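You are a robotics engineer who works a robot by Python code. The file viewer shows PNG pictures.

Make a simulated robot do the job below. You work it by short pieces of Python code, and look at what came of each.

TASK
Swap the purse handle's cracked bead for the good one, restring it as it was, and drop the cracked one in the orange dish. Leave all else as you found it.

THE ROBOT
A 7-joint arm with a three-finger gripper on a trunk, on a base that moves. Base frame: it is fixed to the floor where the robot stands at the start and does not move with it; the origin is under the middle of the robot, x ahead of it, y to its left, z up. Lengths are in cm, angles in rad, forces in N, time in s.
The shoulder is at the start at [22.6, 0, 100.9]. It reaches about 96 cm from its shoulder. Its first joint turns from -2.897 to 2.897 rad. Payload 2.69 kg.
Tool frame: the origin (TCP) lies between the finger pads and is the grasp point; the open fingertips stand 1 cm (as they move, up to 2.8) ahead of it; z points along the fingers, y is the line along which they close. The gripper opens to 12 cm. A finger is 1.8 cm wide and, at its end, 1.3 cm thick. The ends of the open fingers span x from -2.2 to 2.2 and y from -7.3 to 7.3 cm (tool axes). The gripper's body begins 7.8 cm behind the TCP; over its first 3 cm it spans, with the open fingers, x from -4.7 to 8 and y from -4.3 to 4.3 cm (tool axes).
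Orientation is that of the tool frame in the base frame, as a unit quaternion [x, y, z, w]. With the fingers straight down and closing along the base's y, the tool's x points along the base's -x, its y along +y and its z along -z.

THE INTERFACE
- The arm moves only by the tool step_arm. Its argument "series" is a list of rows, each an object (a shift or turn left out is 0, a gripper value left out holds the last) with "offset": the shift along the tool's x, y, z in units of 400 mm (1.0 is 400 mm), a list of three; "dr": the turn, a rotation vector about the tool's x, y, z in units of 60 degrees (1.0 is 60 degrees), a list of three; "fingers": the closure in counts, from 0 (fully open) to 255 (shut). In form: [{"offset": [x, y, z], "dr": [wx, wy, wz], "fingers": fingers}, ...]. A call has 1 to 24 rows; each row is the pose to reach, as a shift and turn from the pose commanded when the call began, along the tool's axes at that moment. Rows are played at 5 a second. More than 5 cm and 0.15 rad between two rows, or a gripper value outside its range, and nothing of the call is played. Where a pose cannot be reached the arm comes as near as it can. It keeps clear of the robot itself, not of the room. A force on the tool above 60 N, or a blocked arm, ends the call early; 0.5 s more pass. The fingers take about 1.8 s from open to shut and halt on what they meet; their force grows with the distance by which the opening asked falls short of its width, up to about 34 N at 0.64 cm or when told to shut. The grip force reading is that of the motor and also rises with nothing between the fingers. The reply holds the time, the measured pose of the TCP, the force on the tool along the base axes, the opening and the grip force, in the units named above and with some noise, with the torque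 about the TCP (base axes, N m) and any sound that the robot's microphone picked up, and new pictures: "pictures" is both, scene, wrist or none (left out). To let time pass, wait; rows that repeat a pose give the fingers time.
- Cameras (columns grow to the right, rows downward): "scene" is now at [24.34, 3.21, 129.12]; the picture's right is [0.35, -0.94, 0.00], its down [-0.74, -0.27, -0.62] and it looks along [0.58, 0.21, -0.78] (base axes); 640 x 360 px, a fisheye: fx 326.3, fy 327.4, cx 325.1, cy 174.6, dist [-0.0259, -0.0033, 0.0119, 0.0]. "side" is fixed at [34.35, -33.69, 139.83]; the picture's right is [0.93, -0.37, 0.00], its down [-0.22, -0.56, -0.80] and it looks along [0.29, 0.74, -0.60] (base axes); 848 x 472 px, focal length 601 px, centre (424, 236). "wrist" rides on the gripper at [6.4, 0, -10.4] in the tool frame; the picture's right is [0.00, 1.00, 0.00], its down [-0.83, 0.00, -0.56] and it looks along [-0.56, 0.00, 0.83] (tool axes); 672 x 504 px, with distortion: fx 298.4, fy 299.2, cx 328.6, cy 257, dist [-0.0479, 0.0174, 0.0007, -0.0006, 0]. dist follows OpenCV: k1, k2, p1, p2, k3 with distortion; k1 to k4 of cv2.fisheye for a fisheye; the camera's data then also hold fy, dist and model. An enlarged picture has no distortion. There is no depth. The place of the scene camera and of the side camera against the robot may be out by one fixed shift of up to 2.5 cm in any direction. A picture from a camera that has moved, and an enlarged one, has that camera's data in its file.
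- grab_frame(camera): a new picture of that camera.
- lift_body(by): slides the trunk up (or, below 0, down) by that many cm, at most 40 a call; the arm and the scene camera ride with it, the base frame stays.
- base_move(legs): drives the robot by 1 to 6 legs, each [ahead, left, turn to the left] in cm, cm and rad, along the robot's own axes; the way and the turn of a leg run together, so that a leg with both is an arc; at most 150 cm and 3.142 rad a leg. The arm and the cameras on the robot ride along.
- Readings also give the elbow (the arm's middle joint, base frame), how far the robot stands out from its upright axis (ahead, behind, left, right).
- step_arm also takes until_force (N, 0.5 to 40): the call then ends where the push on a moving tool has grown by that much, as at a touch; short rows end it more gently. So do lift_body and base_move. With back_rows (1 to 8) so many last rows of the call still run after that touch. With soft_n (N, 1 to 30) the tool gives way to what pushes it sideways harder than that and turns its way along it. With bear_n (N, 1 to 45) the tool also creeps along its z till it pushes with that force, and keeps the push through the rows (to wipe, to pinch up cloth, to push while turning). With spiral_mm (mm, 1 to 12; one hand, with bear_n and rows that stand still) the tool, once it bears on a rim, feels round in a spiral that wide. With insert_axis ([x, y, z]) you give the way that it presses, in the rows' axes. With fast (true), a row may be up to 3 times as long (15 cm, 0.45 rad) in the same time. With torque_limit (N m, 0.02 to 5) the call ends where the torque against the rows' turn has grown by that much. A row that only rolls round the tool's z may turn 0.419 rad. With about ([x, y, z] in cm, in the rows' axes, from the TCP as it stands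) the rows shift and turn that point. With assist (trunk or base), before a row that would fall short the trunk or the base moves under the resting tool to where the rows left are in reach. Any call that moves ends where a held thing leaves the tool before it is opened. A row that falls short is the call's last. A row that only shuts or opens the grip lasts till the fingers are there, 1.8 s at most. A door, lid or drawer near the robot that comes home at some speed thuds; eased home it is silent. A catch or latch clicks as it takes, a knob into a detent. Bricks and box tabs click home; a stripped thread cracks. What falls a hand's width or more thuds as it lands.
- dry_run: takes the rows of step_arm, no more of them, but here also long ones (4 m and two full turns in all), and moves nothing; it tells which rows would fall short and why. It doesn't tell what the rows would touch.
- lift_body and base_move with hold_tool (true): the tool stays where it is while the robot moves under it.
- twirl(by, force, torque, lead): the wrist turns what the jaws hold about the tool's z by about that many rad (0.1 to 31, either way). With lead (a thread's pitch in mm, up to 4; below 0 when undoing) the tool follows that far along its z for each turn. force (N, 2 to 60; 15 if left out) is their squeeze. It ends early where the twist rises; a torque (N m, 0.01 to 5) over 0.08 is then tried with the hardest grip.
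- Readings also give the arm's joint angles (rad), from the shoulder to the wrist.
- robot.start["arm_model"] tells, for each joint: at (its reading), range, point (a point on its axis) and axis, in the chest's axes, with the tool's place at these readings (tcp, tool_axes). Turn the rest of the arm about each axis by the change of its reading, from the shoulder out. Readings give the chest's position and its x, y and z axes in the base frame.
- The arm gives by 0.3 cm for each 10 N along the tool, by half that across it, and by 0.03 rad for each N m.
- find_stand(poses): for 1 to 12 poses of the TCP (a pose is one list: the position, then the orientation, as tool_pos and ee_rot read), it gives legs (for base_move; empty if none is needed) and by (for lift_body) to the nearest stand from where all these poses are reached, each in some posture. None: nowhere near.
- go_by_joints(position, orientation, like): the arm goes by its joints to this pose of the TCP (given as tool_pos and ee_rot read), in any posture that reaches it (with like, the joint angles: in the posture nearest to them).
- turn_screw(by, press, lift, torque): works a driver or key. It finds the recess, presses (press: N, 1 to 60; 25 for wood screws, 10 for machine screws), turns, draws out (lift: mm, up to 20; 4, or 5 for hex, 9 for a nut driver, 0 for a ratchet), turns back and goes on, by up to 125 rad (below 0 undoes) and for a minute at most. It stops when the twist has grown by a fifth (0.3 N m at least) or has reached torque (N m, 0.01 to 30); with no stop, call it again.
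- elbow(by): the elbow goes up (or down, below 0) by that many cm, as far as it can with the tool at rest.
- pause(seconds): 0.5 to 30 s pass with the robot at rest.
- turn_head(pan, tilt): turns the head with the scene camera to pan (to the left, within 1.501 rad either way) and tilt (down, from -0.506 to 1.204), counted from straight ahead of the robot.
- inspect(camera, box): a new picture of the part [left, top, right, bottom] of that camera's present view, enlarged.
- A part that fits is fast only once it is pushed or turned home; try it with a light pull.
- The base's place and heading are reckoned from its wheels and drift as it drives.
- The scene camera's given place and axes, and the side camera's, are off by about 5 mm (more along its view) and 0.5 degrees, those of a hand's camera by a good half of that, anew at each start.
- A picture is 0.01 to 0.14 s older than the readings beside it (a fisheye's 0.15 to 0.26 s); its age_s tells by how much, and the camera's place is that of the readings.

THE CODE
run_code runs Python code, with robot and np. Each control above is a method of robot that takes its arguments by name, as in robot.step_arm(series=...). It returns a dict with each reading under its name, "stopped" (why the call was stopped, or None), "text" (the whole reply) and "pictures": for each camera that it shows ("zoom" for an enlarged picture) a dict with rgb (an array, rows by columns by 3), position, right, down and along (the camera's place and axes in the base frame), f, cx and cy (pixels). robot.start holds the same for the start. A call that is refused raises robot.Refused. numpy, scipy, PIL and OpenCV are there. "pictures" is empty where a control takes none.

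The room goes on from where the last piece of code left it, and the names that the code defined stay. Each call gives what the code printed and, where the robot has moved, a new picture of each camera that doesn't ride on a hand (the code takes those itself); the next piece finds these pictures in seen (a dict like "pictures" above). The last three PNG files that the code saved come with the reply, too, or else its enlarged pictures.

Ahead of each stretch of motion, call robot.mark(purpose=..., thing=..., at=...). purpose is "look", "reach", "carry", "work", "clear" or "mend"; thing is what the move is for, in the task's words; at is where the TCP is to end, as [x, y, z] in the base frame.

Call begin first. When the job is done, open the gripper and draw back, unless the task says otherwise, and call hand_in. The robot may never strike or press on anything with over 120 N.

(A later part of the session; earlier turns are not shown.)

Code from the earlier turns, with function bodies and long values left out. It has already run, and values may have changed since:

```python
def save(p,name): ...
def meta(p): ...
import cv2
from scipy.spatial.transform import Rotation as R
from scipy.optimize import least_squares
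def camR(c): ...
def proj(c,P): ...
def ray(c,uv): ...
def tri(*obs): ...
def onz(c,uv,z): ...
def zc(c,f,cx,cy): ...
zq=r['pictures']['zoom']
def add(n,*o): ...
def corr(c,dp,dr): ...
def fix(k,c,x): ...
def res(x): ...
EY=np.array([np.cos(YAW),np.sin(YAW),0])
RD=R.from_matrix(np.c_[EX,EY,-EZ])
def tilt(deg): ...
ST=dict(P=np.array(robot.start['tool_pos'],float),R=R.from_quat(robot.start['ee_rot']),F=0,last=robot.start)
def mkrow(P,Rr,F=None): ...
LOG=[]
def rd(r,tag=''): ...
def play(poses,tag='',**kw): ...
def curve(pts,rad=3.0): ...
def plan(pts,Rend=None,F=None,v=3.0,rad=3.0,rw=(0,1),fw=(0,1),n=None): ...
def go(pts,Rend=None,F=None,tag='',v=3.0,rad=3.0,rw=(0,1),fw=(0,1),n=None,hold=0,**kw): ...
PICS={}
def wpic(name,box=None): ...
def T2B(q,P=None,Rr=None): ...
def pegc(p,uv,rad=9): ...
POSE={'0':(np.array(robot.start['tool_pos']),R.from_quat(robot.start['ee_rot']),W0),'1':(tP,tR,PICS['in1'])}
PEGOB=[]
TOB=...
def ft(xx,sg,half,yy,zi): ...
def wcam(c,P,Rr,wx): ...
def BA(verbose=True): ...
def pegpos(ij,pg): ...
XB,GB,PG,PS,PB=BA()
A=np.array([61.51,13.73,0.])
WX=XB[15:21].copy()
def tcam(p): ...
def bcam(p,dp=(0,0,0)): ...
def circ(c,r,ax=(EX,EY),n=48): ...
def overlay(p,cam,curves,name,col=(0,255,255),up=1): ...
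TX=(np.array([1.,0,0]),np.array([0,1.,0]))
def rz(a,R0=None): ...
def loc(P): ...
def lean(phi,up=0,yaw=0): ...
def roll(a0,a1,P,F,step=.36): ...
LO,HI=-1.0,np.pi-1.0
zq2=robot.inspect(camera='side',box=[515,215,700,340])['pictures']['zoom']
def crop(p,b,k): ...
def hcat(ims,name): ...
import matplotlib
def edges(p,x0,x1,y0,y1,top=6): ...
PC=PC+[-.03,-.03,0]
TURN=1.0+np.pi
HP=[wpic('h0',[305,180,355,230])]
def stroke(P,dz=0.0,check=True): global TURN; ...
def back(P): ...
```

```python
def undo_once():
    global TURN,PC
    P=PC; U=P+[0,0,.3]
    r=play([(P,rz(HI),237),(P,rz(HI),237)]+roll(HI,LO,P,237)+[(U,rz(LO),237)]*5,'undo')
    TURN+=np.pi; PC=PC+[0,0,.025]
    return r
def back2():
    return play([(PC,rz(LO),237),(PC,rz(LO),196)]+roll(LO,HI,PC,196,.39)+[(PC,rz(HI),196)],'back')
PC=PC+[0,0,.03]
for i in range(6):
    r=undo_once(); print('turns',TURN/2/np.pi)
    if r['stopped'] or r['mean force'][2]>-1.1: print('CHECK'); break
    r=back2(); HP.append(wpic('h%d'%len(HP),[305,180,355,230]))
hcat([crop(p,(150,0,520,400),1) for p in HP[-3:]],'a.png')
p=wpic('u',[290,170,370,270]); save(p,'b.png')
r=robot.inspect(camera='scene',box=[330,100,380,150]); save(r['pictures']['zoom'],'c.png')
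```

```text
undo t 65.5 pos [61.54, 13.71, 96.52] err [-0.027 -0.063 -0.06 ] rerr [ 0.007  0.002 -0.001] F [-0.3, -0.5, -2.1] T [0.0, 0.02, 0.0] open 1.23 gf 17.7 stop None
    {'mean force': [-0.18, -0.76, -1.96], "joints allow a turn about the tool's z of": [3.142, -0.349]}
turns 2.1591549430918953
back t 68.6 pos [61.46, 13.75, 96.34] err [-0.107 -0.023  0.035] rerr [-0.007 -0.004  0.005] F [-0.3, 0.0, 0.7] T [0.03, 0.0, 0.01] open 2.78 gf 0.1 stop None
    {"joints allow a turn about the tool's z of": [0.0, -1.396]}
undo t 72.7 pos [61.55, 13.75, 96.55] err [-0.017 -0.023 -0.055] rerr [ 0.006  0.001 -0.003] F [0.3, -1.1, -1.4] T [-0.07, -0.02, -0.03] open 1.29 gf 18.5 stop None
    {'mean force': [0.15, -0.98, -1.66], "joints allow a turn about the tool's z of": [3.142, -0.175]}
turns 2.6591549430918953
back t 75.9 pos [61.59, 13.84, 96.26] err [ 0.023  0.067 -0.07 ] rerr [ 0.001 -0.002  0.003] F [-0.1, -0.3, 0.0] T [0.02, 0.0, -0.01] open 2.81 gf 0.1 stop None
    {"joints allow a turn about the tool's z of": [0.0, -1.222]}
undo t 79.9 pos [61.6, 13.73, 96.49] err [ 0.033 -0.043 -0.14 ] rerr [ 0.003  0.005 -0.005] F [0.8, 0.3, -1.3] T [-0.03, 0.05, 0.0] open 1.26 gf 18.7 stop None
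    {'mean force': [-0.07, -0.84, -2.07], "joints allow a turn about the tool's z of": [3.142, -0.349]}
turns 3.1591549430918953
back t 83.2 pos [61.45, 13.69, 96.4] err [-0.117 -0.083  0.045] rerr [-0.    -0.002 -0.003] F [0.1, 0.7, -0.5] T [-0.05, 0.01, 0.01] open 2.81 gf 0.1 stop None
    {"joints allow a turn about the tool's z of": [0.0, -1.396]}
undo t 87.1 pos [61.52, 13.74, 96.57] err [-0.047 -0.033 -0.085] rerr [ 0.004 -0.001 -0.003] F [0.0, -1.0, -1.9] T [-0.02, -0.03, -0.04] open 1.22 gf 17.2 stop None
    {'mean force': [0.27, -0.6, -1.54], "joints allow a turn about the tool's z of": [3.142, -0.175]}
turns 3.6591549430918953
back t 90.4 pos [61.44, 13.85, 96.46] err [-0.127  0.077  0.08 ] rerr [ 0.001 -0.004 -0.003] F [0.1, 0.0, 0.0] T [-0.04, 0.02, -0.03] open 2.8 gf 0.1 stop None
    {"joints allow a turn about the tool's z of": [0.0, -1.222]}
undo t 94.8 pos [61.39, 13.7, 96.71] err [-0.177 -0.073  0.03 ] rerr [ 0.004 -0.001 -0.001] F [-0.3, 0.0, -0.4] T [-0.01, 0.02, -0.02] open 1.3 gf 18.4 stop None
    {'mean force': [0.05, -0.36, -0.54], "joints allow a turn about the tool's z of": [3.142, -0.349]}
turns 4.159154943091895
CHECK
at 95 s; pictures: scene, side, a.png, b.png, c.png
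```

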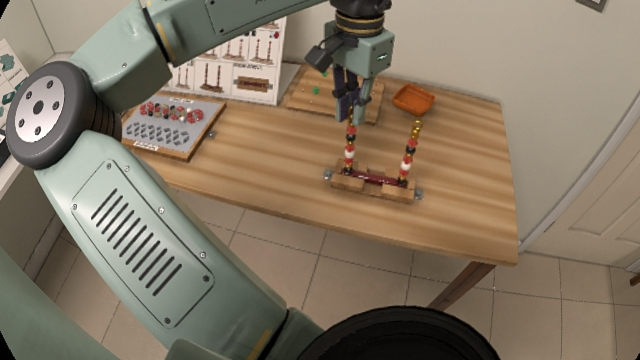

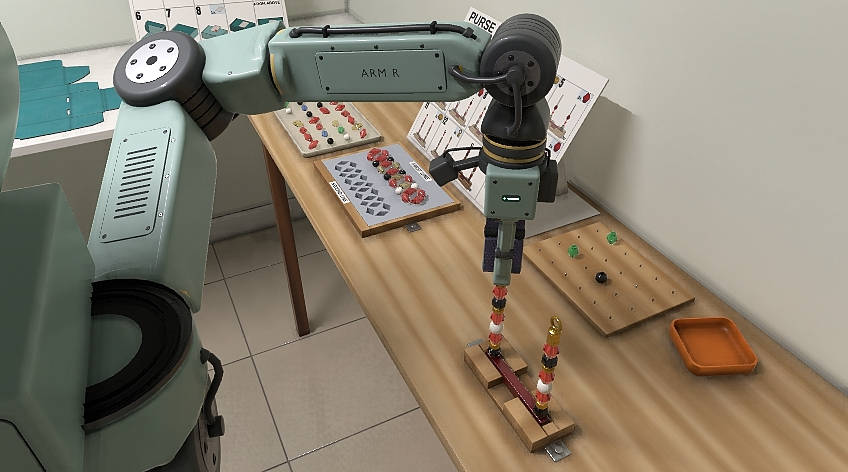

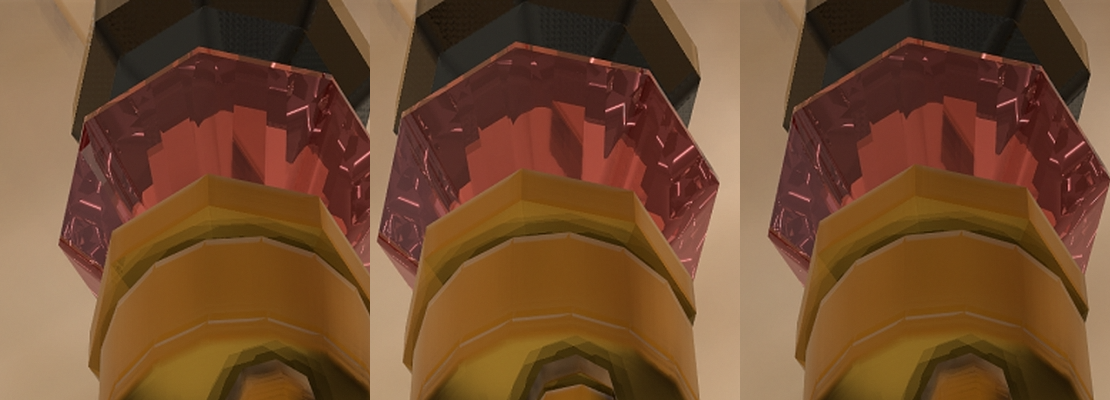

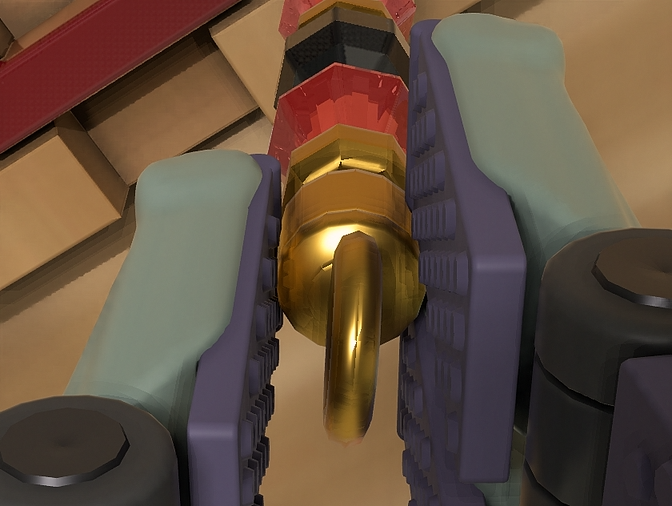

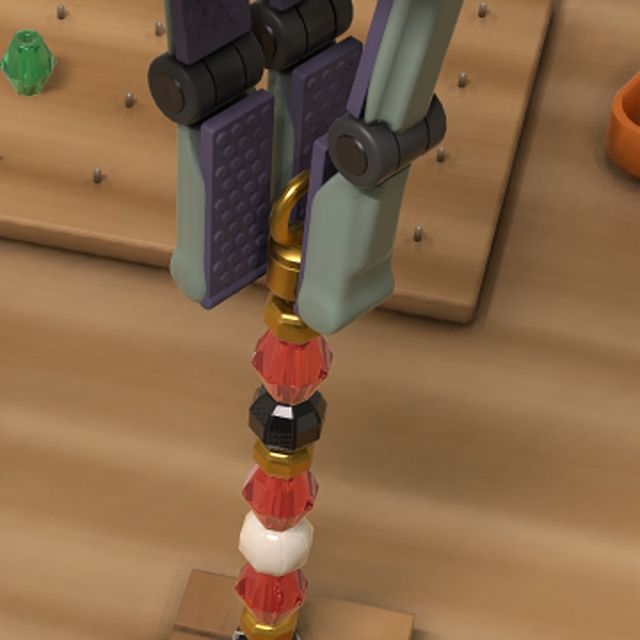

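```python
CAPOFF=dict(P=ST['P'].copy(),PC=PC.copy(),turns=TURN/2/np.pi)
CAPSPOT=np.array([72.0,9.0,0])
robot.mark(purpose='carry',thing="the ring cap, to the table for the time being",at=[72,9,81])
P=ST['P'].copy()
r=play([(P+[0,0,z],rz(LO),237) for z in (.3,.7,1.2)],'cap_lift',until_force=4)
if r['stopped'] is None and r['force'][2]>-1.6:
    z=robot.inspect(camera='scene',box=[330,100,380,150]); save(z['pictures']['zoom'],'a.png')
    r=go([P+[0,0,3],[69,11,99],CAPSPOT+[0,0,91],CAPSPOT+[0,0,82]],RD,237,tag='cap_carry',v=3,rw=(.05,.75),hold=1)
    p=wpic('capc',[270,120,390,330]); save(p,'b.png')
    z=robot.inspect(camera='side',box=[465,253,535,323]); rt1=z['pictures']['zoom']; save(rt1,'c.png')
```

```text
cap_lift t 95.8 pos [61.47, 13.73, 97.84] err [-0.097 -0.043 -0.04 ] rerr [ 0.004 -0.001 -0.001] F [-0.4, 0.0, -0.2] T [0.0, -0.01, 0.01] open 1.3 gf 18.2 stop None
    {"joints allow a turn about the tool's z of": [3.142, -0.175]}
cap_carry t 99.2 pos [71.94, 8.9, 81.98] err [-0.06 -0.1  -0.02] rerr [ 0.001  0.001 -0.005] F [0.1, -0.5, 1.1] T [0.03, -0.01, 0.01] open 1.3 gf 18.6 stop None
    {"joints allow a turn about the tool's z of": [2.094, -3.84]}
at 99 s; pictures: scene, side, a.png, b.png, c.png
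```

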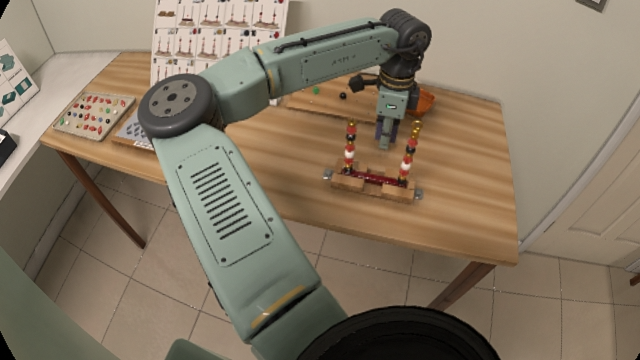

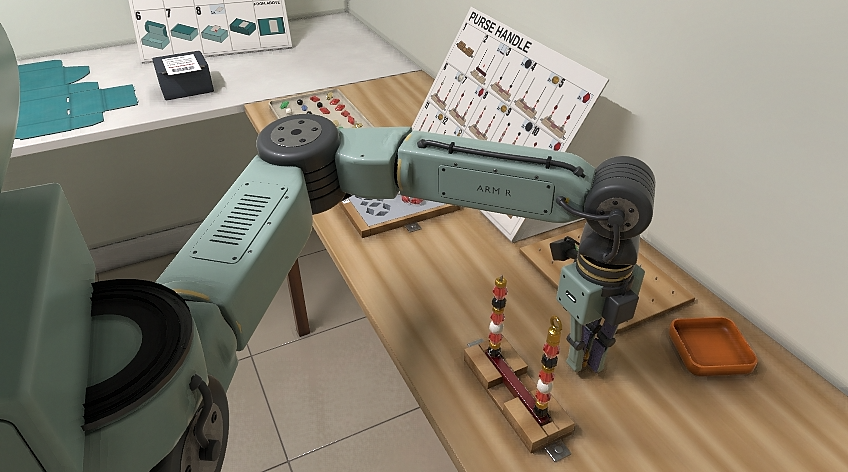

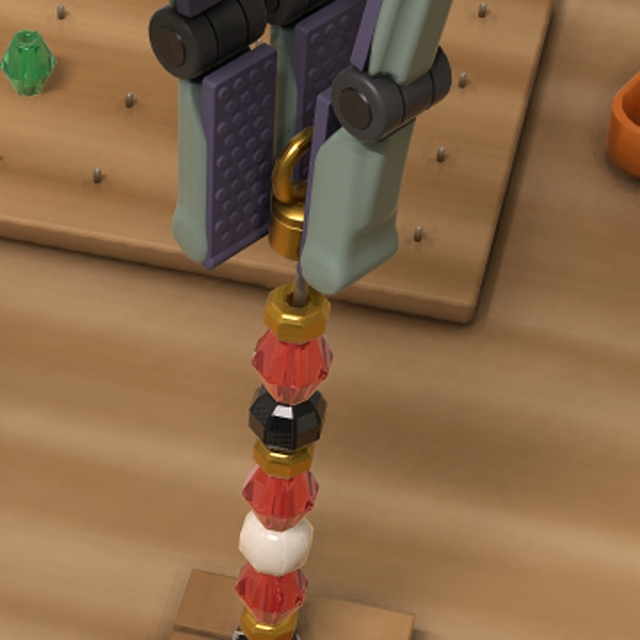

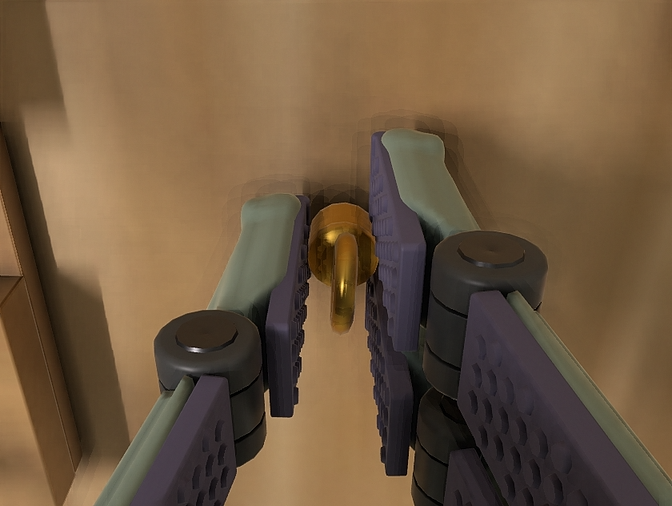

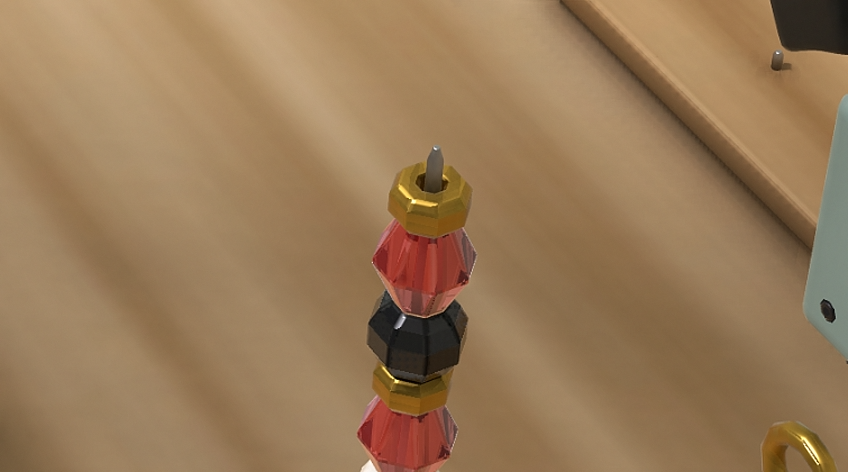

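```python
z=robot.inspect(camera='scene',box=[330,100,380,150]); rt2=z['pictures']['zoom']; save(rt2,'a.png'); print(meta(rt2),meta(rt1))
P=ST['P'].copy()
r=play([(P+[0,0,-z],RD,237) for z in (.4,.65,.8,.9,1.0,1.1,1.2,1.3,1.4,1.5)],'cap_set',until_force=2.5); print(r['text'])
z=robot.inspect(camera='side',box=[555,330,620,390]); save(z['pictures']['zoom'],'b.png')
```

```text
{'position': array([ 24.36,   3.22, 129.25]), 'right': array([ 0.345, -0.939,  0.   ]), 'down': array([-0.737, -0.271, -0.62 ]), 'along': array([ 0.582,  0.214, -0.785]), 'f': 2387.5, 'cx': 94.8, 'cy': 690.0, 'age_s': 0.19} {'position': array([ 34.35, -33.69, 139.83]), 'right': array([ 0.93 , -0.368,  0.   ]), 'down': array([-0.222, -0.56 , -0.798]), 'along': array([ 0.294,  0.742, -0.602]), 'f': 4055.0, 'cx': -88.5, 'cy': -114.6, 'age_s': 0.102}
cap_set t 101.7 pos [71.84, 8.92, 80.79] err [0. 0. 0.] rerr [0. 0. 0.] F [-0.5, -0.4, 0.8] T [-0.03, 0.0, 0.0] open 1.3 gf 18.1 stop stopped in row 10: the force on the tool changed by as much as was asked; the commanded pose now lies on the row's line, as far along as the tool got
    {"joints allow a turn about the tool's z of": [2.094, -3.84], 'stopped in row 10': "the force on the tool changed by as much as was asked; the commanded pose now lies on the row's line, as far along as the tool got"}
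t: 101.7
tool_pos: [71.84, 8.92, 80.79]
ee_rot: [0.674, 0.739, 0.0, -0.001]
force: [-0.5, -0.4, 0.8]
torque: [-0.03, 0.0, 0.0]
opening: 1.3
gripper_force: 18.1
joint angles: [-1.084, 1.648, 1.548, 1.803, -1.649, -1.58, 0.757]
elbow: [42.5, 30.27, 104.03]
joints allow a turn about the tool's z of: [2.094, -3.84]
trunk travel left (down, up): [-58.7, 2.6]
robot x, y, heading: [0.26, -0.18, -0.0]
stands out: [77.0, 30.6, 36.9, 30.6]
chest position: [12.74, -0.06, 101.06]
chest axes: [[1.0, 0.0, 0.0001], [0.0, 1.0, 0.0], [-0.0001, 0.0, 1.0]]
head pan, tilt: [0.353, 0.902]
stopped in row 10: the force on the tool changed by as much as was asked; the commanded pose now lies on the row's line, as far along as the tool got
at 102 s; pictures: scene, side, a.png, b.png
```

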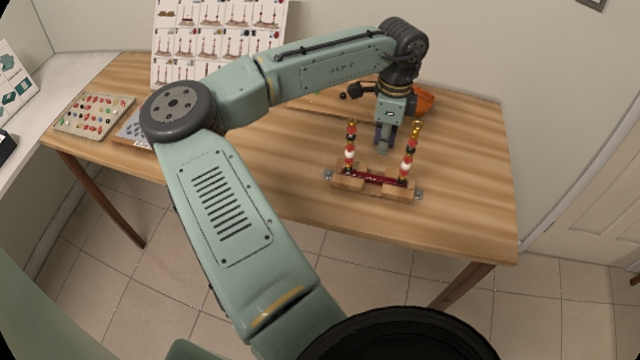

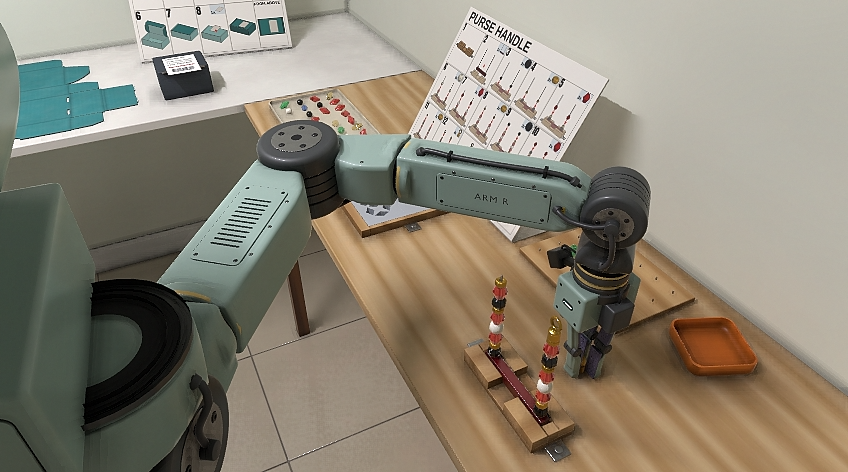

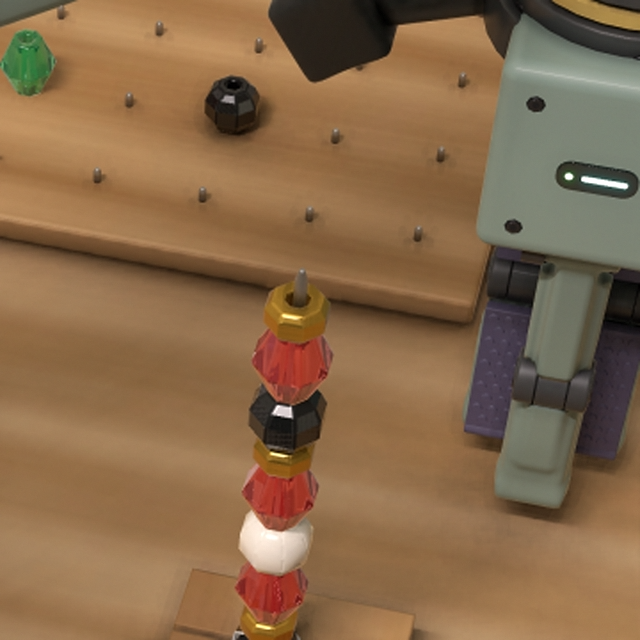

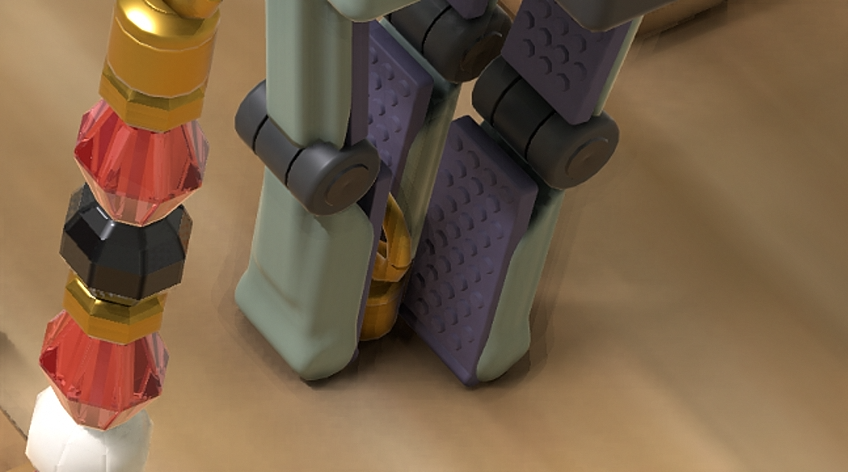

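```python
RT1=fix('S',rt1,XB); RT2=fix('C',rt2,XB)
for n,a,b in [('tip',(436,146),(302,270)),('sp top',(431,182),(298,299)),('red3',(425,259),(293,362)),('blk',(418,332),(287,416))]: print(n,*tri((RT1,a),(RT2,b)))
def play(poses,tag='',**kw):
    rows=[mkrow(*p) for p in poses]
    r=robot.step_arm(series=rows,**kw)
    if r['stopped'] is None: ST['P']=np.array(poses[-1][0],float); ST['R']=poses[-1][1]
    else:
        pts=[(ST['P'],ST['R'])]+[(np.array(p[0],float),p[1]) for p in poses]; m=np.array(r['tool_pos'])-ST.get('bias',0); best=None
        for (a,ra),(b,rb) in zip(pts[:-1],pts[1:]):
            d=b-a; t=0 if d@d<1e-9 else np.clip((m-a)@d/(d@d),0,1); q=a+t*d; e=np.linalg.norm(q-m)
            if best is None or e<best[0]: best=(e,q,ra*R.from_rotvec(t*(ra.inv()*rb).as_rotvec()))
        ST['P'],ST['R']=best[1],best[2]
    if len(poses[-1])>2 and poses[-1][2] is not None: ST['F']=poses[-1][2]
    ST['last']=r; LOG.append((tag,ST['P'].copy(),ST['R'],{k:v for k,v in r.items() if k!='pictures'})); rd(r,tag); return r
def rd(r,tag=''):
    print(tag,'t',r['t'],'cmd',np.round(ST['P'],2),'err',np.round(np.array(r['tool_pos'])-ST['P'],2),'F',r.get('mean force',r['force']),'open',r['opening'],'gf',r['gripper_force'],'STOP '+r['stopped'] if r['stopped'] else '',{k:r[k] for k in r if 'sound' in k or 'heard' in k} or '')
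    extra=[l for l in r['text'].split('\n') if l.split(':')[0] not in robot.start and not l.startswith(('joints allow','mean force','stopped'))]
    if extra: print('   !!',extra)
ST['P']=np.array([72,9,80.79]); ST['R']=RD
CAPSET=ST['P'].copy()
robot.mark(purpose='clear',thing="the ring cap",at=[72,9,86])
r=play([(CAPSET+[0,0,.03],RD,226),(CAPSET+[0,0,.08],RD,197)],'cap_open')
p=wpic('capset',[290,170,370,270]); save(p,'a.png')
robot.mark(purpose='reach',thing="the top gold spacer bead",at=[61.5,13.73,95.3])
r=go([[72,9,90],[68,11,99.5],A+[0,0,99.5],A+[0,0,95.35]],RD,197,tag='sp3_at',v=3,rad=2.5,hold=1)
p=wpic('sp3',[290,160,370,260])
def octa(c,af,ph=np.pi/8,ax=TX): 
    t=ph+np.arange(9)*np.pi/4; return np.array(c)+af/2/np.cos(np.pi/8)*(np.outer(np.cos(t),ax[0])+np.outer(np.sin(t),ax[1]))
overlay(p,tcam(p),[octa([0,0,2.2],1.35),octa([0,0,2.7],1.35),[[0,0,1.25]],[[0,0,2.0]]],'b.png')
z=robot.inspect(camera='side',box=[465,253,535,323]); save(z['pictures']['zoom'],'c.png')
```

```text
tip [61.464 13.807 94.156] [0.008, 0.008]
sp top [61.452 13.834 93.311] [0.011, 0.011]
red3 [61.466 13.829 91.446] [0.026, 0.026]
blk [61.494 13.857 89.66 ] [0.006, 0.006]
cap_open t 102.7 cmd [72.    9.   80.87] err [-0.04 -0.14 -0.08] F [-0.7, 0.4, 1.7] open 2.67 gf 0.0  
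sp3_at t 105.9 cmd [61.51 13.73 95.35] err [-0.13 -0.16 -0.07] F [-0.5, -0.3, -0.6] open 2.67 gf 0.0
at 106 s; pictures: scene, side, a.png, b.png, c.png
```

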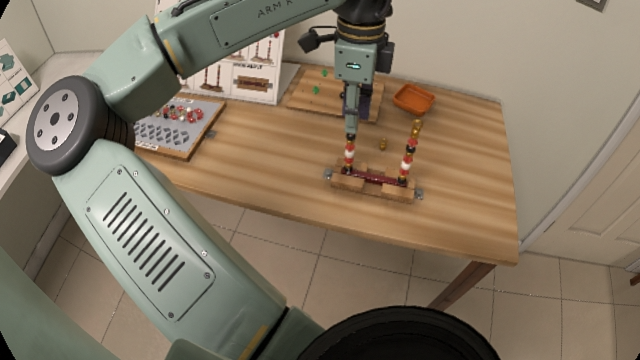

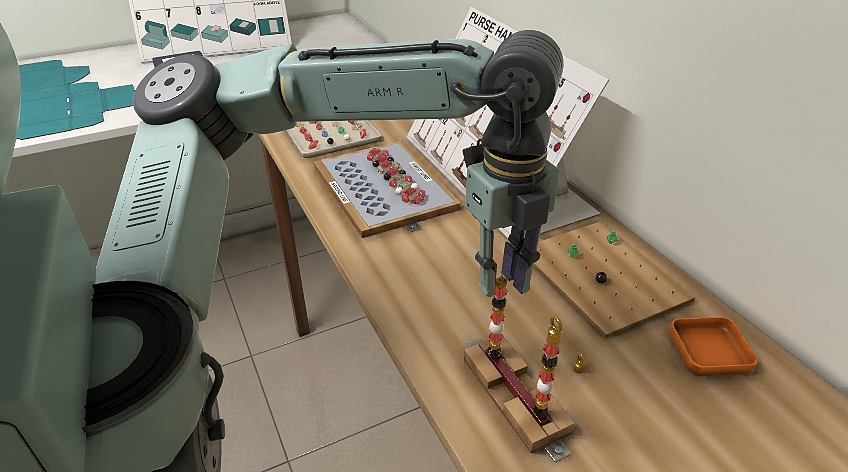

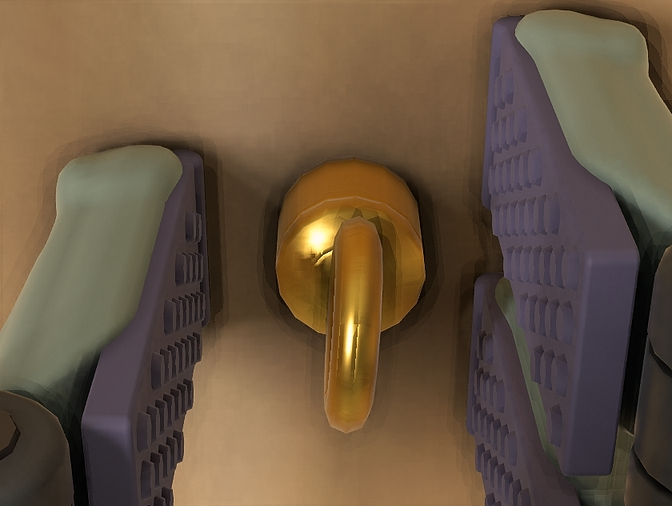

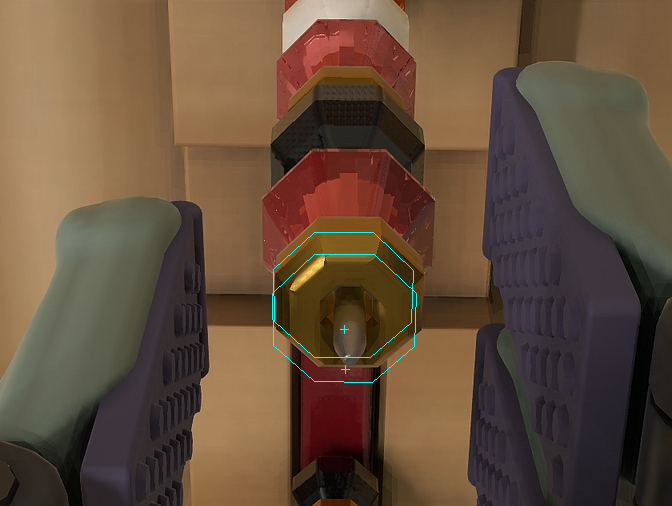

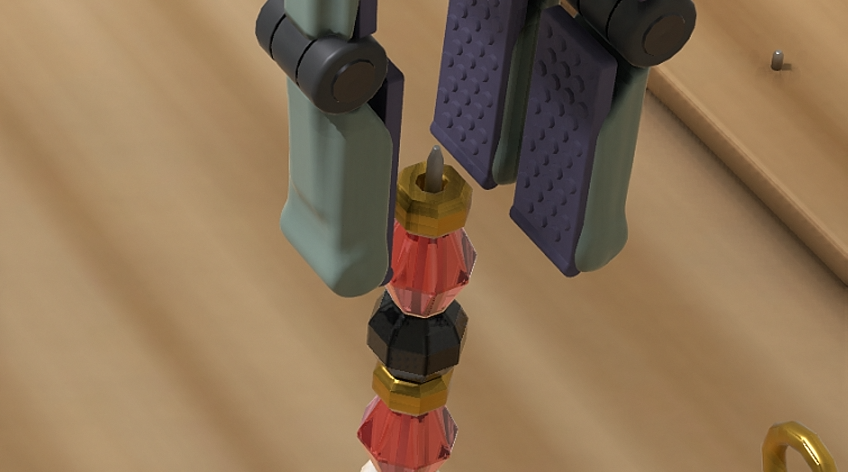

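```python
TIP=np.array([61.464,13.807,94.156])
def ztip(op): return 2.82-((4.1-op)/2)**2/12.5
def handfit(side=None,wr=None,op=2.67):
    def f(d):
        P=ST['P']+d; r=[]
        if side:
            c=fix('S',side[0],XB)
            for xx,uv in side[1]: r+=list((proj(c,P+ST['R'].apply([xx,op/2,ztip(op)]))[0]-uv)/2)
        if wr:
            c=wcam(wr[0],P,ST['R'],WX)
            for X,uv in wr[1]: r+=list((proj(c,X)[0]-uv)/1.2)
        return np.r_[r,d/.3]
    s=least_squares(f,np.zeros(3)); print('true-cmd',s.x,'res',np.round(s.fun,1)); return s.x
d=handfit((z['pictures']['zoom'],[(2.2,(431,130)),(.4,(489,187)),(-.4,(511,212)),(-2.2,(573,276))]),(PICS['sp3'],[(TIP,(347,360)),([61.452,13.834,93.311],(348,318))]))
print([ (t,np.round(np.array(r['tool_pos'])-P,2).tolist()) for t,P,_,r in LOG[-4:]])
```

```text
true-cmd [-0.05  -0.08  -0.089] res [-0.4 -0.3 -2.3  0.4 -0.9  1.2 -3.4 -0.1  0.3  1.5 -2.3 -2.7 -0.2 -0.3 -0.3]
[('cap_carry', [-0.06, -0.1, -0.02]), ('cap_set', [0.0, 0.0, 0.0]), ('cap_open', [-0.04, -0.14, -0.08]), ('sp3_at', [-0.13, -0.16, -0.07])]
at 106 s; pictures: none, as the robot has not moved
```

```python
ST['P']=ST['P']+[-.06,-.10,-.08]
ROD=np.array([61.47,13.82,0.])
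OCC={(1,2),(1,4),(3,4)}
def woodq(im): im=im.astype(float); return (im[...,0]-im[...,2])/(im.sum(-1)+1)
def findpegs(p,cam,skip=()):
    q=woodq(p['rgb']); im=p['rgb'].astype(float); H,W=q.shape; out=[]
    for i in range(4):
        for j in range(6):
            if (i,j) in OCC or (i,j) in skip: continue
            X=pegpos((i,j),PG); dep=(X-cam['position'])@cam['along']
            if dep<3: continue
            uv=proj(cam,X)[0]; s=cam['f']/dep; rad=int(.55*s); ok=True
            for it in range(2):
                u,v=int(round(uv[0])),int(round(uv[1]))
                if u-rad<0 or v-rad<0 or u+rad>=W or v+rad>=H: ok=False;break
                w=q[v-rad:v+rad+1,u-rad:u+rad+1]; bg=np.median(w)
                if bg<.13: ok=False;break
                m=np.clip((bg-w)/bg-0.22,0,0.25)/.25; yy,xx=np.mgrid[-rad:rad+1,-rad:rad+1]
                if m.sum()<.02*s*s: ok=False;break
                uv=np.array([u+(m*xx).sum()/m.sum(),v+(m*yy).sum()/m.sum()])
            if not ok: continue
            edge=np.r_[m[0],m[-1],m[:,0],m[:,-1]]
            if edge.mean()>.02 or m.sum()>.25*s*s: continue
            out.append(((i,j),uv))
    return out
def pegfit(name='pf',box=(130,20,540,330),skip=(),show=None):
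    p=wpic(name,list(box)); x=np.zeros(6)
    cam=lambda x: wcam(p,ST['P']+x[:3],R.from_rotvec(x[3:])*ST['R'],WX)
    for it in range(2):
        D=findpegs(p,cam(x),skip)
        if len(D)<3: print('few pegs',len(D)); save(p,'a.png'); return None,None
        X=np.array([pegpos(ij,PG) for ij,_ in D]); U=np.array([uv for _,uv in D])
        s=least_squares(lambda x:np.r_[(proj(cam(x),X)-U).ravel()/.5,x[:3]/[.4,.4,.2],x[3:]/.005],x,loss='soft_l1'); x=s.x
    e=proj(cam(x),X)-U; Rt=R.from_rotvec(x[3:])*ST['R']
    d=x[:3]+Rt.apply([0,0,2.7])-ST['R'].apply([0,0,2.7])
    print('pegs',len(D),'rms',np.round(np.sqrt((e**2).mean()),2),'tip true-cmd',np.round(d,3),'rot',np.round(x[3:],4))
    if show: overlay(p,cam(x),[[pegpos(ij,PG)] for ij,_ in D],show)
    return d,cam(x)
BOARD=79.25
def grip(P,F,Rr=None,tag='grip'):
    Rr=RD if Rr is None else Rr
    return play([(P,Rr,F-14),(P,Rr,F-5),(P,Rr,F),(P,Rr,F),(P,Rr,F)],tag)
def rod_to_peg(ij,hover,tag,Rr=None,clear=98.6):
    P=ST['P'].copy(); T=pegpos(ij,PG); T[2]=hover; T=T-0.05*EY
    top=np.array([P[0],P[1],clear+1.5])
    return go([top,[P[0]+6,P[1]+(T[1]-P[1])*.3,clear+1.5],T+[0,0,6],T],Rr,ST['F'],tag=tag,v=2.6,rad=2.0,hold=1)
P=ROD-0.053*EY+[0,0,95.24]
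r=grip(P,233)
p=wpic('sp3g',[290,160,370,260]); overlay(p,tcam(p),[octa([0,.053,2.15],1.42),octa([0,.053,2.62],1.42)],'b.png')
if 1.15<r['opening']<1.45:
    robot.mark(purpose='carry',thing="the top gold spacer, to a free peg",at=list(pegpos((1,0),PG)+[0,0,2.6]))
    r=rod_to_peg((1,0),BOARD+2.81+1.0,'sp3_carry')
    d,c=pegfit(show='a.png')
    z=robot.inspect(camera='side',box=[590,270,670,330]); save(z['pictures']['zoom'],'c.png')
```

```text
grip t 107.3 cmd [61.42 13.82 95.24] err [ 0.01 -0.1   0.02] F [-0.2, -0.27, -0.03] open 1.26 gf 10.0  
sp3_carry t 111.7 cmd [84.6  15.21 83.06] err [-0.23  0.22 -0.3 ] F [-0.3, -0.6, 0.7] open 1.26 gf 9.4  
few pegs 1
at 112 s; pictures: scene, side, b.png, a.png, c.png
```

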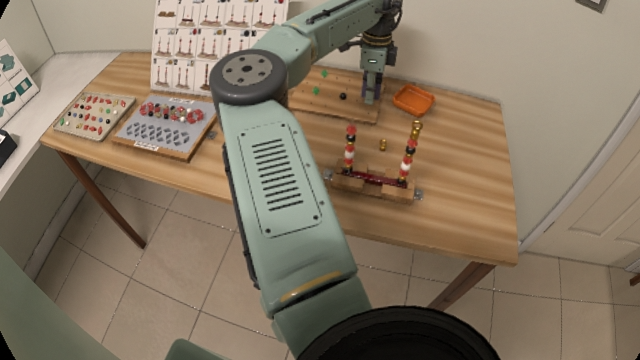

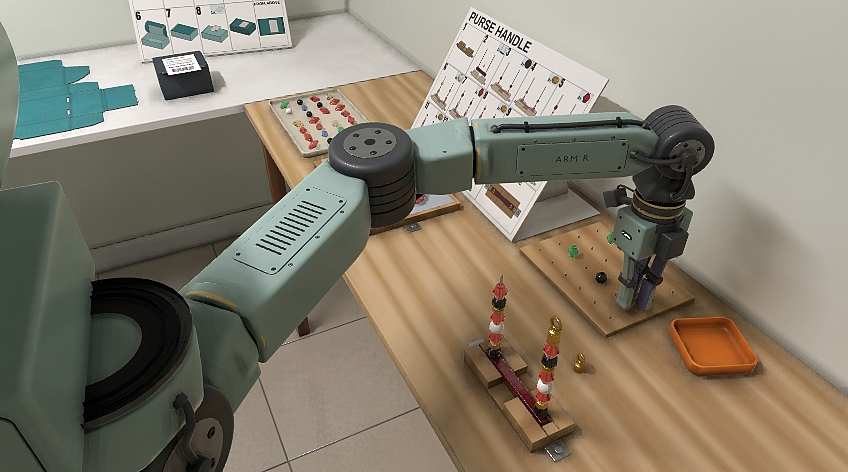

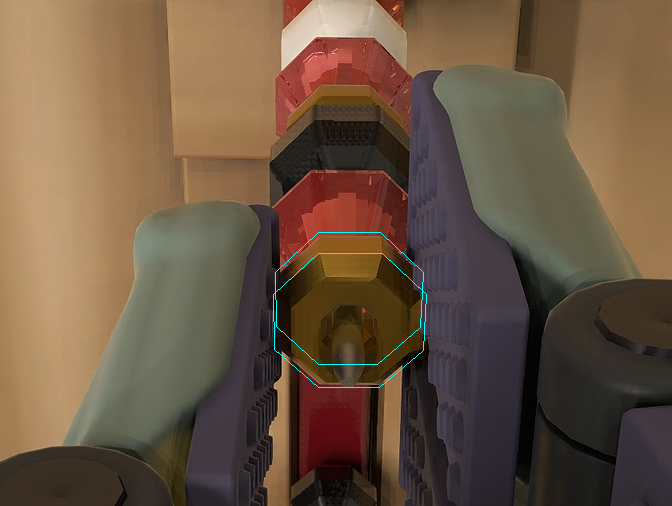

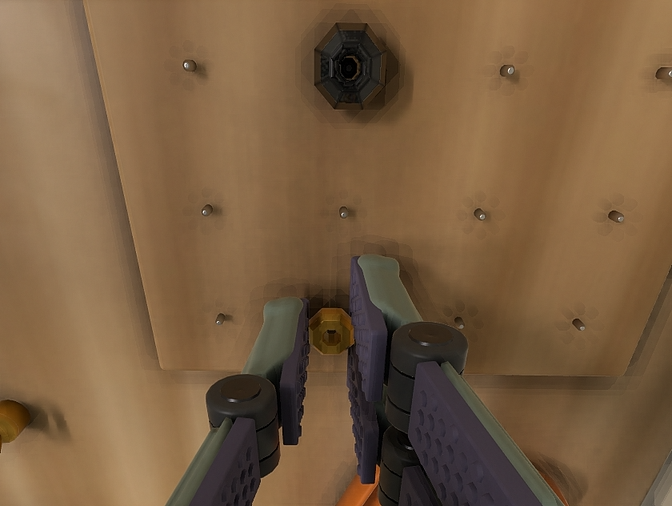

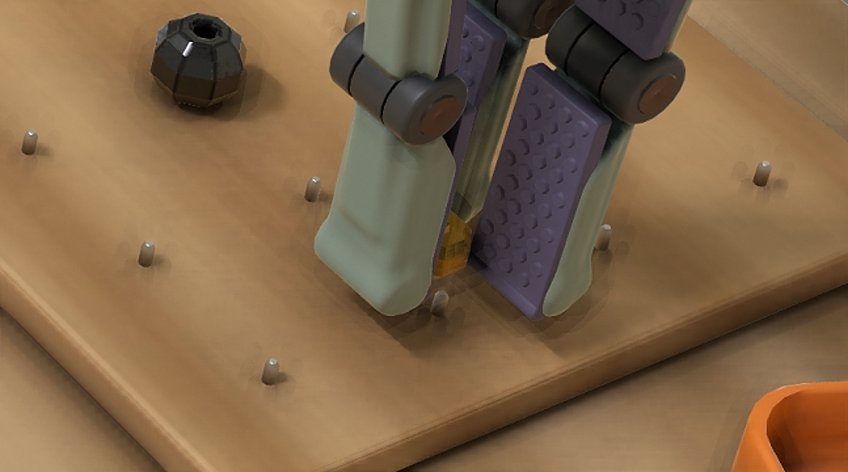

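```python
from scipy.ndimage import map_coordinates, gaussian_filter
def grads(p,s=.8):
    im=np.log(p['rgb'].astype(float)+12); 
    return [np.stack([gaussian_filter(im[...,k],s,order=o) for k in range(3)]) for o in((0,1),(1,0))]
def hull_outline(uv,n=48):
    h=cv2.convexHull(uv.astype(np.float32))[:,0].astype(float); h=np.vstack([h,h[:1]]); s=np.r_[0,np.cumsum(np.linalg.norm(np.diff(h,axis=0),axis=1))]
    t=(np.arange(n)+.5)/n*s[-1]; P=np.c_[np.interp(t,s,h[:,0]),np.interp(t,s,h[:,1])]; k=np.clip(np.searchsorted(s,t)-1,0,len(h)-2); d=h[k+1]-h[k]; d/=np.linalg.norm(d,axis=1)[:,None]+1e-9
    return P,np.c_[d[:,1],-d[:,0]]
def escore(G,P,N,offs,cap=.08):
    Q=P[None]+offs[:,None]; co=[Q[...,1],Q[...,0]]; t=0
    for k in range(3): t=t+(map_coordinates(G[0][k],co,order=1)*N[:,0]+map_coordinates(G[1][k],co,order=1)*N[:,1])**2
    return np.minimum(np.sqrt(t/3),cap).mean(1)
def ematch(G,P,N,rad,cap=.08):
    g=np.arange(-rad,rad+.1,1.); offs=np.array([(a,b) for a in g for b in g]); sc=escore(G,P,N,offs,cap); o=offs[sc.argmax()]
    g=np.arange(-1,1.01,.2); offs=o+np.array([(a,b) for a in g for b in g]); s2=escore(G,P,N,offs,cap); return offs[s2.argmax()],s2.max(),np.median(sc)
def pegmodel(X):
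    b=X[2]-.22
    return np.vstack([circ([X[0],X[1],b+z],r,n=20) for z,r in((0,.125),(.37,.125),(.44,.1),(.49,.05))])
def findpegs(p,cam,skip=(),srch=.4):
    G=p.setdefault('G',None) or grads(p); p['G']=G; H,W=p['rgb'].shape[:2]; q=woodq(p['rgb']); out=[]
    for i in range(4):
        for j in range(6):
            if (i,j) in OCC or (i,j) in skip: continue
            X=pegpos((i,j),PG); dep=(X-cam['position'])@cam['along']
            if dep<3: continue
            uv=proj(cam,X)[0]; s=cam['f']/dep; m=.6*s
            if not(m<uv[0]<W-m and m<uv[1]<H-m): continue
            P,N=hull_outline(proj(cam,pegmodel(X))); o,sc,md=ematch(G,P,N,int(srch*s)+1)
            u,v=np.round(uv+o).astype(int); k=int(.42*s); w=q[max(v-k,0):v+k+1,max(u-k,0):u+k+1]; edge=np.r_[w[0],w[-1],w[:,0],w[:,-1]]
            if sc>.03 and sc>2.2*md and (edge<.12).mean()<.1 and (edge>.36).mean()<.1: out.append(((i,j),uv+o))
    return out
def pegfit(name='pf',box=(130,20,540,330),skip=(),show=None):
    p=wpic(name,list(box)); x=np.zeros(6); x[:3]=(np.array(ST['last']['tool_pos'])-ST['P'])*.7
    cam=lambda x: wcam(p,ST['P']+x[:3],R.from_rotvec(x[3:])*ST['R'],WX)
    for srch in(.45,.12):
        D=findpegs(p,cam(x),skip,srch)
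        if len(D)<3: print('few pegs',len(D)); save(p,'a.png'); return None,None
        X=np.array([pegpos(ij,PG) for ij,_ in D]); U=np.array([uv for _,uv in D])
        s=least_squares(lambda x:np.r_[(proj(cam(x),X)-U).ravel()/.5,x[:3]/[.4,.4,.3],x[3:]/.005],x,loss='soft_l1'); x=s.x
    e=proj(cam(x),X)-U; Rt=R.from_rotvec(x[3:])*ST['R']
    d=x[:3]+Rt.apply([0,0,2.7])-ST['R'].apply([0,0,2.7])
    print('pegs',len(D),'rms',np.round(np.sqrt((e**2).mean()),2),'tip true-cmd',np.round(d,3),'rot',np.round(x[3:],4))
    if show: overlay(p,cam(x),[hull3(pegmodel(pegpos(ij,PG)),cam(x)) for ij,_ in D],show,up=2)
    p['x']=x; p['D']=D
    return d,cam(x)
def hull3(X,cam):
    i=cv2.convexHull(proj(cam,X).astype(np.float32),returnPoints=False)[:,0]; return X[np.r_[i,i[0]]]
d,c=pegfit(show='a.png')
print([(ij,np.round(proj(c,pegpos(ij,PG))[0]-uv,1)) for ij,uv in PICS['pf']['D']])
```

```text
few pegs 2
Traceback (most recent call last):
  File "code44", line 50, in <module>
    print([(ij,np.round(proj(c,pegpos(ij,PG))[0]-uv,1)) for ij,uv in PICS['pf']['D']])
                                                                     ~~~~~~~~~~^^^^^
KeyError: 'D'
at 112 s; pictures: a.png
```

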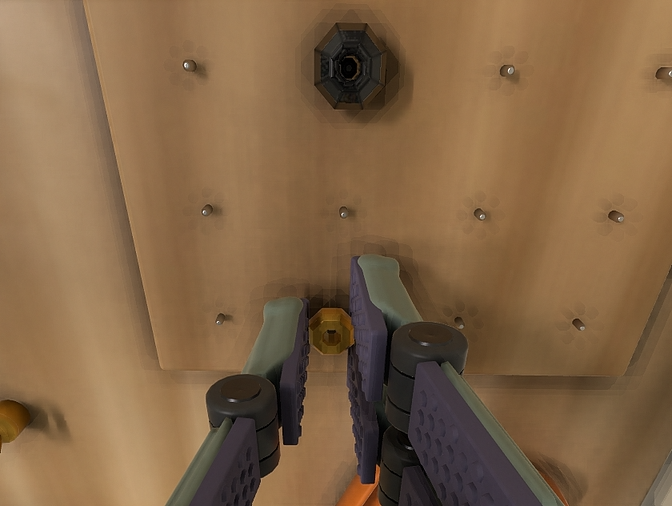

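```python
p=PICS['pf']; cam=wcam(p,np.array(ST['last']['tool_pos']),ST['R'],WX); G=grads(p); q=woodq(p['rgb'])
for i in range(4):
    for j in range(3):
        X=pegpos((i,j),PG); dep=(X-cam['position'])@cam['along']; uv=proj(cam,X)[0]; s=cam['f']/dep
        if uv[0]>650: continue
        P,N=hull_outline(proj(cam,pegmodel(X))); o,sc,md=ematch(G,P,N,int(.4*s)+1)
        u,v=np.round(uv+o).astype(int); k=int(.42*s); w=q[max(v-k,0):v+k+1,max(u-k,0):u+k+1]; edge=np.r_[w[0],w[-1],w[:,0],w[:,-1]]
        print((i,j),uv,o,round(sc,3),round(md,3),np.percentile(edge,[5,50,95]))
```

```text
(0, 0) [213.875 324.374] [ 6.  -5.8] 0.075 0.009 [0.204 0.213 0.226]
(0, 1) [198.445 212.698] [ 7.6 -2.2] 0.078 0.008 [0.196 0.207 0.221]
(0, 2) [177.75   62.909] [10.6  2. ] 0.08 0.007 [0.194 0.205 0.214]
(1, 0) [337.037 324.92 ] [ 10.2 -10.8] 0.076 0.047 [-0.022  0.252  0.504]
(1, 1) [339.556 213.486] [ 3.2 -2.2] 0.075 0.013 [0.218 0.228 0.236]
(1, 2) [342.933  64.088] [16.8  5. ] 0.076 0.059 [0.    0.076 0.204]
(2, 0) [459.885 325.464] [-1. -3.] 0.074 0.024 [0.141 0.253 0.273]
(2, 1) [480.254 214.271] [-1.6 -0.2] 0.077 0.015 [0.212 0.227 0.241]
(2, 2) [507.551  65.263] [-1.6  4.4] 0.074 0.015 [0.21  0.219 0.238]
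(3, 0) [582.42  326.006] [-5.  -1.8] 0.078 0.017 [0.214 0.223 0.232]
(3, 1) [620.542 215.055] [-5.2  1.2] 0.078 0.015 [0.213 0.219 0.225]
at 112 s; pictures: none, as the robot has not moved
```

```python
def findpegs(p,cam,skip=(),srch=.4):
    G=p.get('G') or grads(p); p['G']=G; H,W=p['rgb'].shape[:2]; q=woodq(p['rgb']); out=[]
    for i in range(4):
        for j in range(6):
            if (i,j) in OCC or (i,j) in skip: continue
            X=pegpos((i,j),PG); dep=(X-cam['position'])@cam['along']
            if dep<3: continue
            uv=proj(cam,X)[0]; s=cam['f']/dep; m=.5*s
            if not(m<uv[0]<W-m and m<uv[1]<H-m): continue
            P,N=hull_outline(proj(cam,pegmodel(X))); o,sc,md=ematch(G,P,N,int(srch*s)+1,cap=.15)
            u,v=np.round(uv+o).astype(int); k=int(.42*s); w=q[max(v-k,0):v+k+1,max(u-k,0):u+k+1]
            if w.size==0: continue
            edge=np.r_[w[0],w[-1],w[:,0],w[:,-1]]
            if sc>.045 and (edge<.13).mean()<.04 and (edge>.34).mean()<.04: out.append(((i,j),uv+o))
    return out
d,c=pegfit(show='a.png'); pf3=PICS['pf']
print([(ij,np.round(proj(c,pegpos(ij,PG))[0]-uv,1)) for ij,uv in pf3['D']])
s6=robot.inspect(camera='side',box=[590,270,670,330])['pictures']['zoom']
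c6=robot.inspect(camera='scene',box=[335,25,415,125])['pictures']['zoom']; save(c6,'b.png')
POSE['3']=(np.array(ST['last']['tool_pos']),R.from_quat(ST['last']['ee_rot']),pf3)
for ij,uv in pf3['D']: PEGOB.append((ij,'W3',pf3,uv))
for ij,uv in findpegs(s6,dict(fix('S',s6,XB))): PEGOB.append((ij,'S',s6,uv)); print(ij,uv)
TOB.append(('3',lambda g:[-2.2,.63,g[6]-.16],'S',s6,(541,319)))
TOB.append(('3',lambda g:[-0.4,.63,g[6]-.16],'S',s6,(470,257)))
XB2,GB2,PG2,PS2,PB2=BA()
```

```text
pegs 9 rms 0.27 tip true-cmd [-0.314  0.271  0.193] rot [0.004 0.011 0.008]
[((0, 0), array([-0. , -0.2])), ((0, 1), array([-0.3, -0. ])), ((0, 2), array([-0.2,  0. ])), ((1, 1), array([0.1, 0.5])), ((2, 0), array([-0.1, -0.3])), ((2, 1), array([0.6, 0. ])), ((2, 2), array([0.2, 0.3])), ((3, 0), array([ 0.4, -0.3])), ((3, 1), array([-0.4, -0.1]))]
(0, 0) [270.252 370.858]
(0, 1) [146.152 254.071]
(0, 2) [ 29.268 142.542]
(3, 0) [762.165 172.695]
cost 54.90927297779935 shift [-0.982  1.06   0.293]
[[ 0.078 -0.096 -0.378 -0.     0.003 -0.002]
 [-0.286  0.126  0.206  0.005 -0.     0.001]
 [-0.161 -0.083 -0.275 -0.    -0.002  0.003]]
g [  1.685  -4.264 -12.721  -9.145  -0.017   0.991   2.854   0.012] pegs [80.688 14.875 79.361  0.084  3.978  3.485]
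pose err [[ 0.035  0.047 -0.048  0.004  0.    -0.   ]
 [-0.047 -0.111 -0.004 -0.001  0.001  0.001]
 [ 0.077  0.015 -0.036 -0.001 -0.    -0.001]
 [-0.053  0.007  0.305  0.001  0.     0.001]]
ring [61.517 13.739 95.413]
red3 [61.508 13.747 91.488]
blk [61.526 13.784 89.691]
red2 [61.489 13.742 87.125]
white [61.498 13.735 85.385]
red1 [61.479 13.732 83.657]
crk [61.508 13.709 80.999]
ringB [62.411  3.498 95.358]
whiteB [62.362  3.444 85.427]
boltB [62.673 -0.525 78.536]
tbolt [62.719 47.165 78.41 ]
cardc [76.804 37.817 79.076]
trayc [71.835 49.895 79.492]
boltA [61.105 17.723 78.665]
[('blk', 'W1', [0.0, 3.0]), ('red1', 'C', [-0.2, -2.4]), ('whiteB', 'W2', [-0.2, 2.1]), ('trayc', 'C', [-3.3, 0.3]), ((0, 0), 'S', [0.7, -6.1]), ((0, 1), 'S', [0.8, -7.4]), ((0, 2), 'S', [0.4, -7.4]), ((3, 0), 'S', [0.8, -5.9]), ('tool1', 'S', [0.3, -1.8]), ('tool1', 'W1', [2.5, -0.5])]
at 112 s; pictures: a.png, b.png
```

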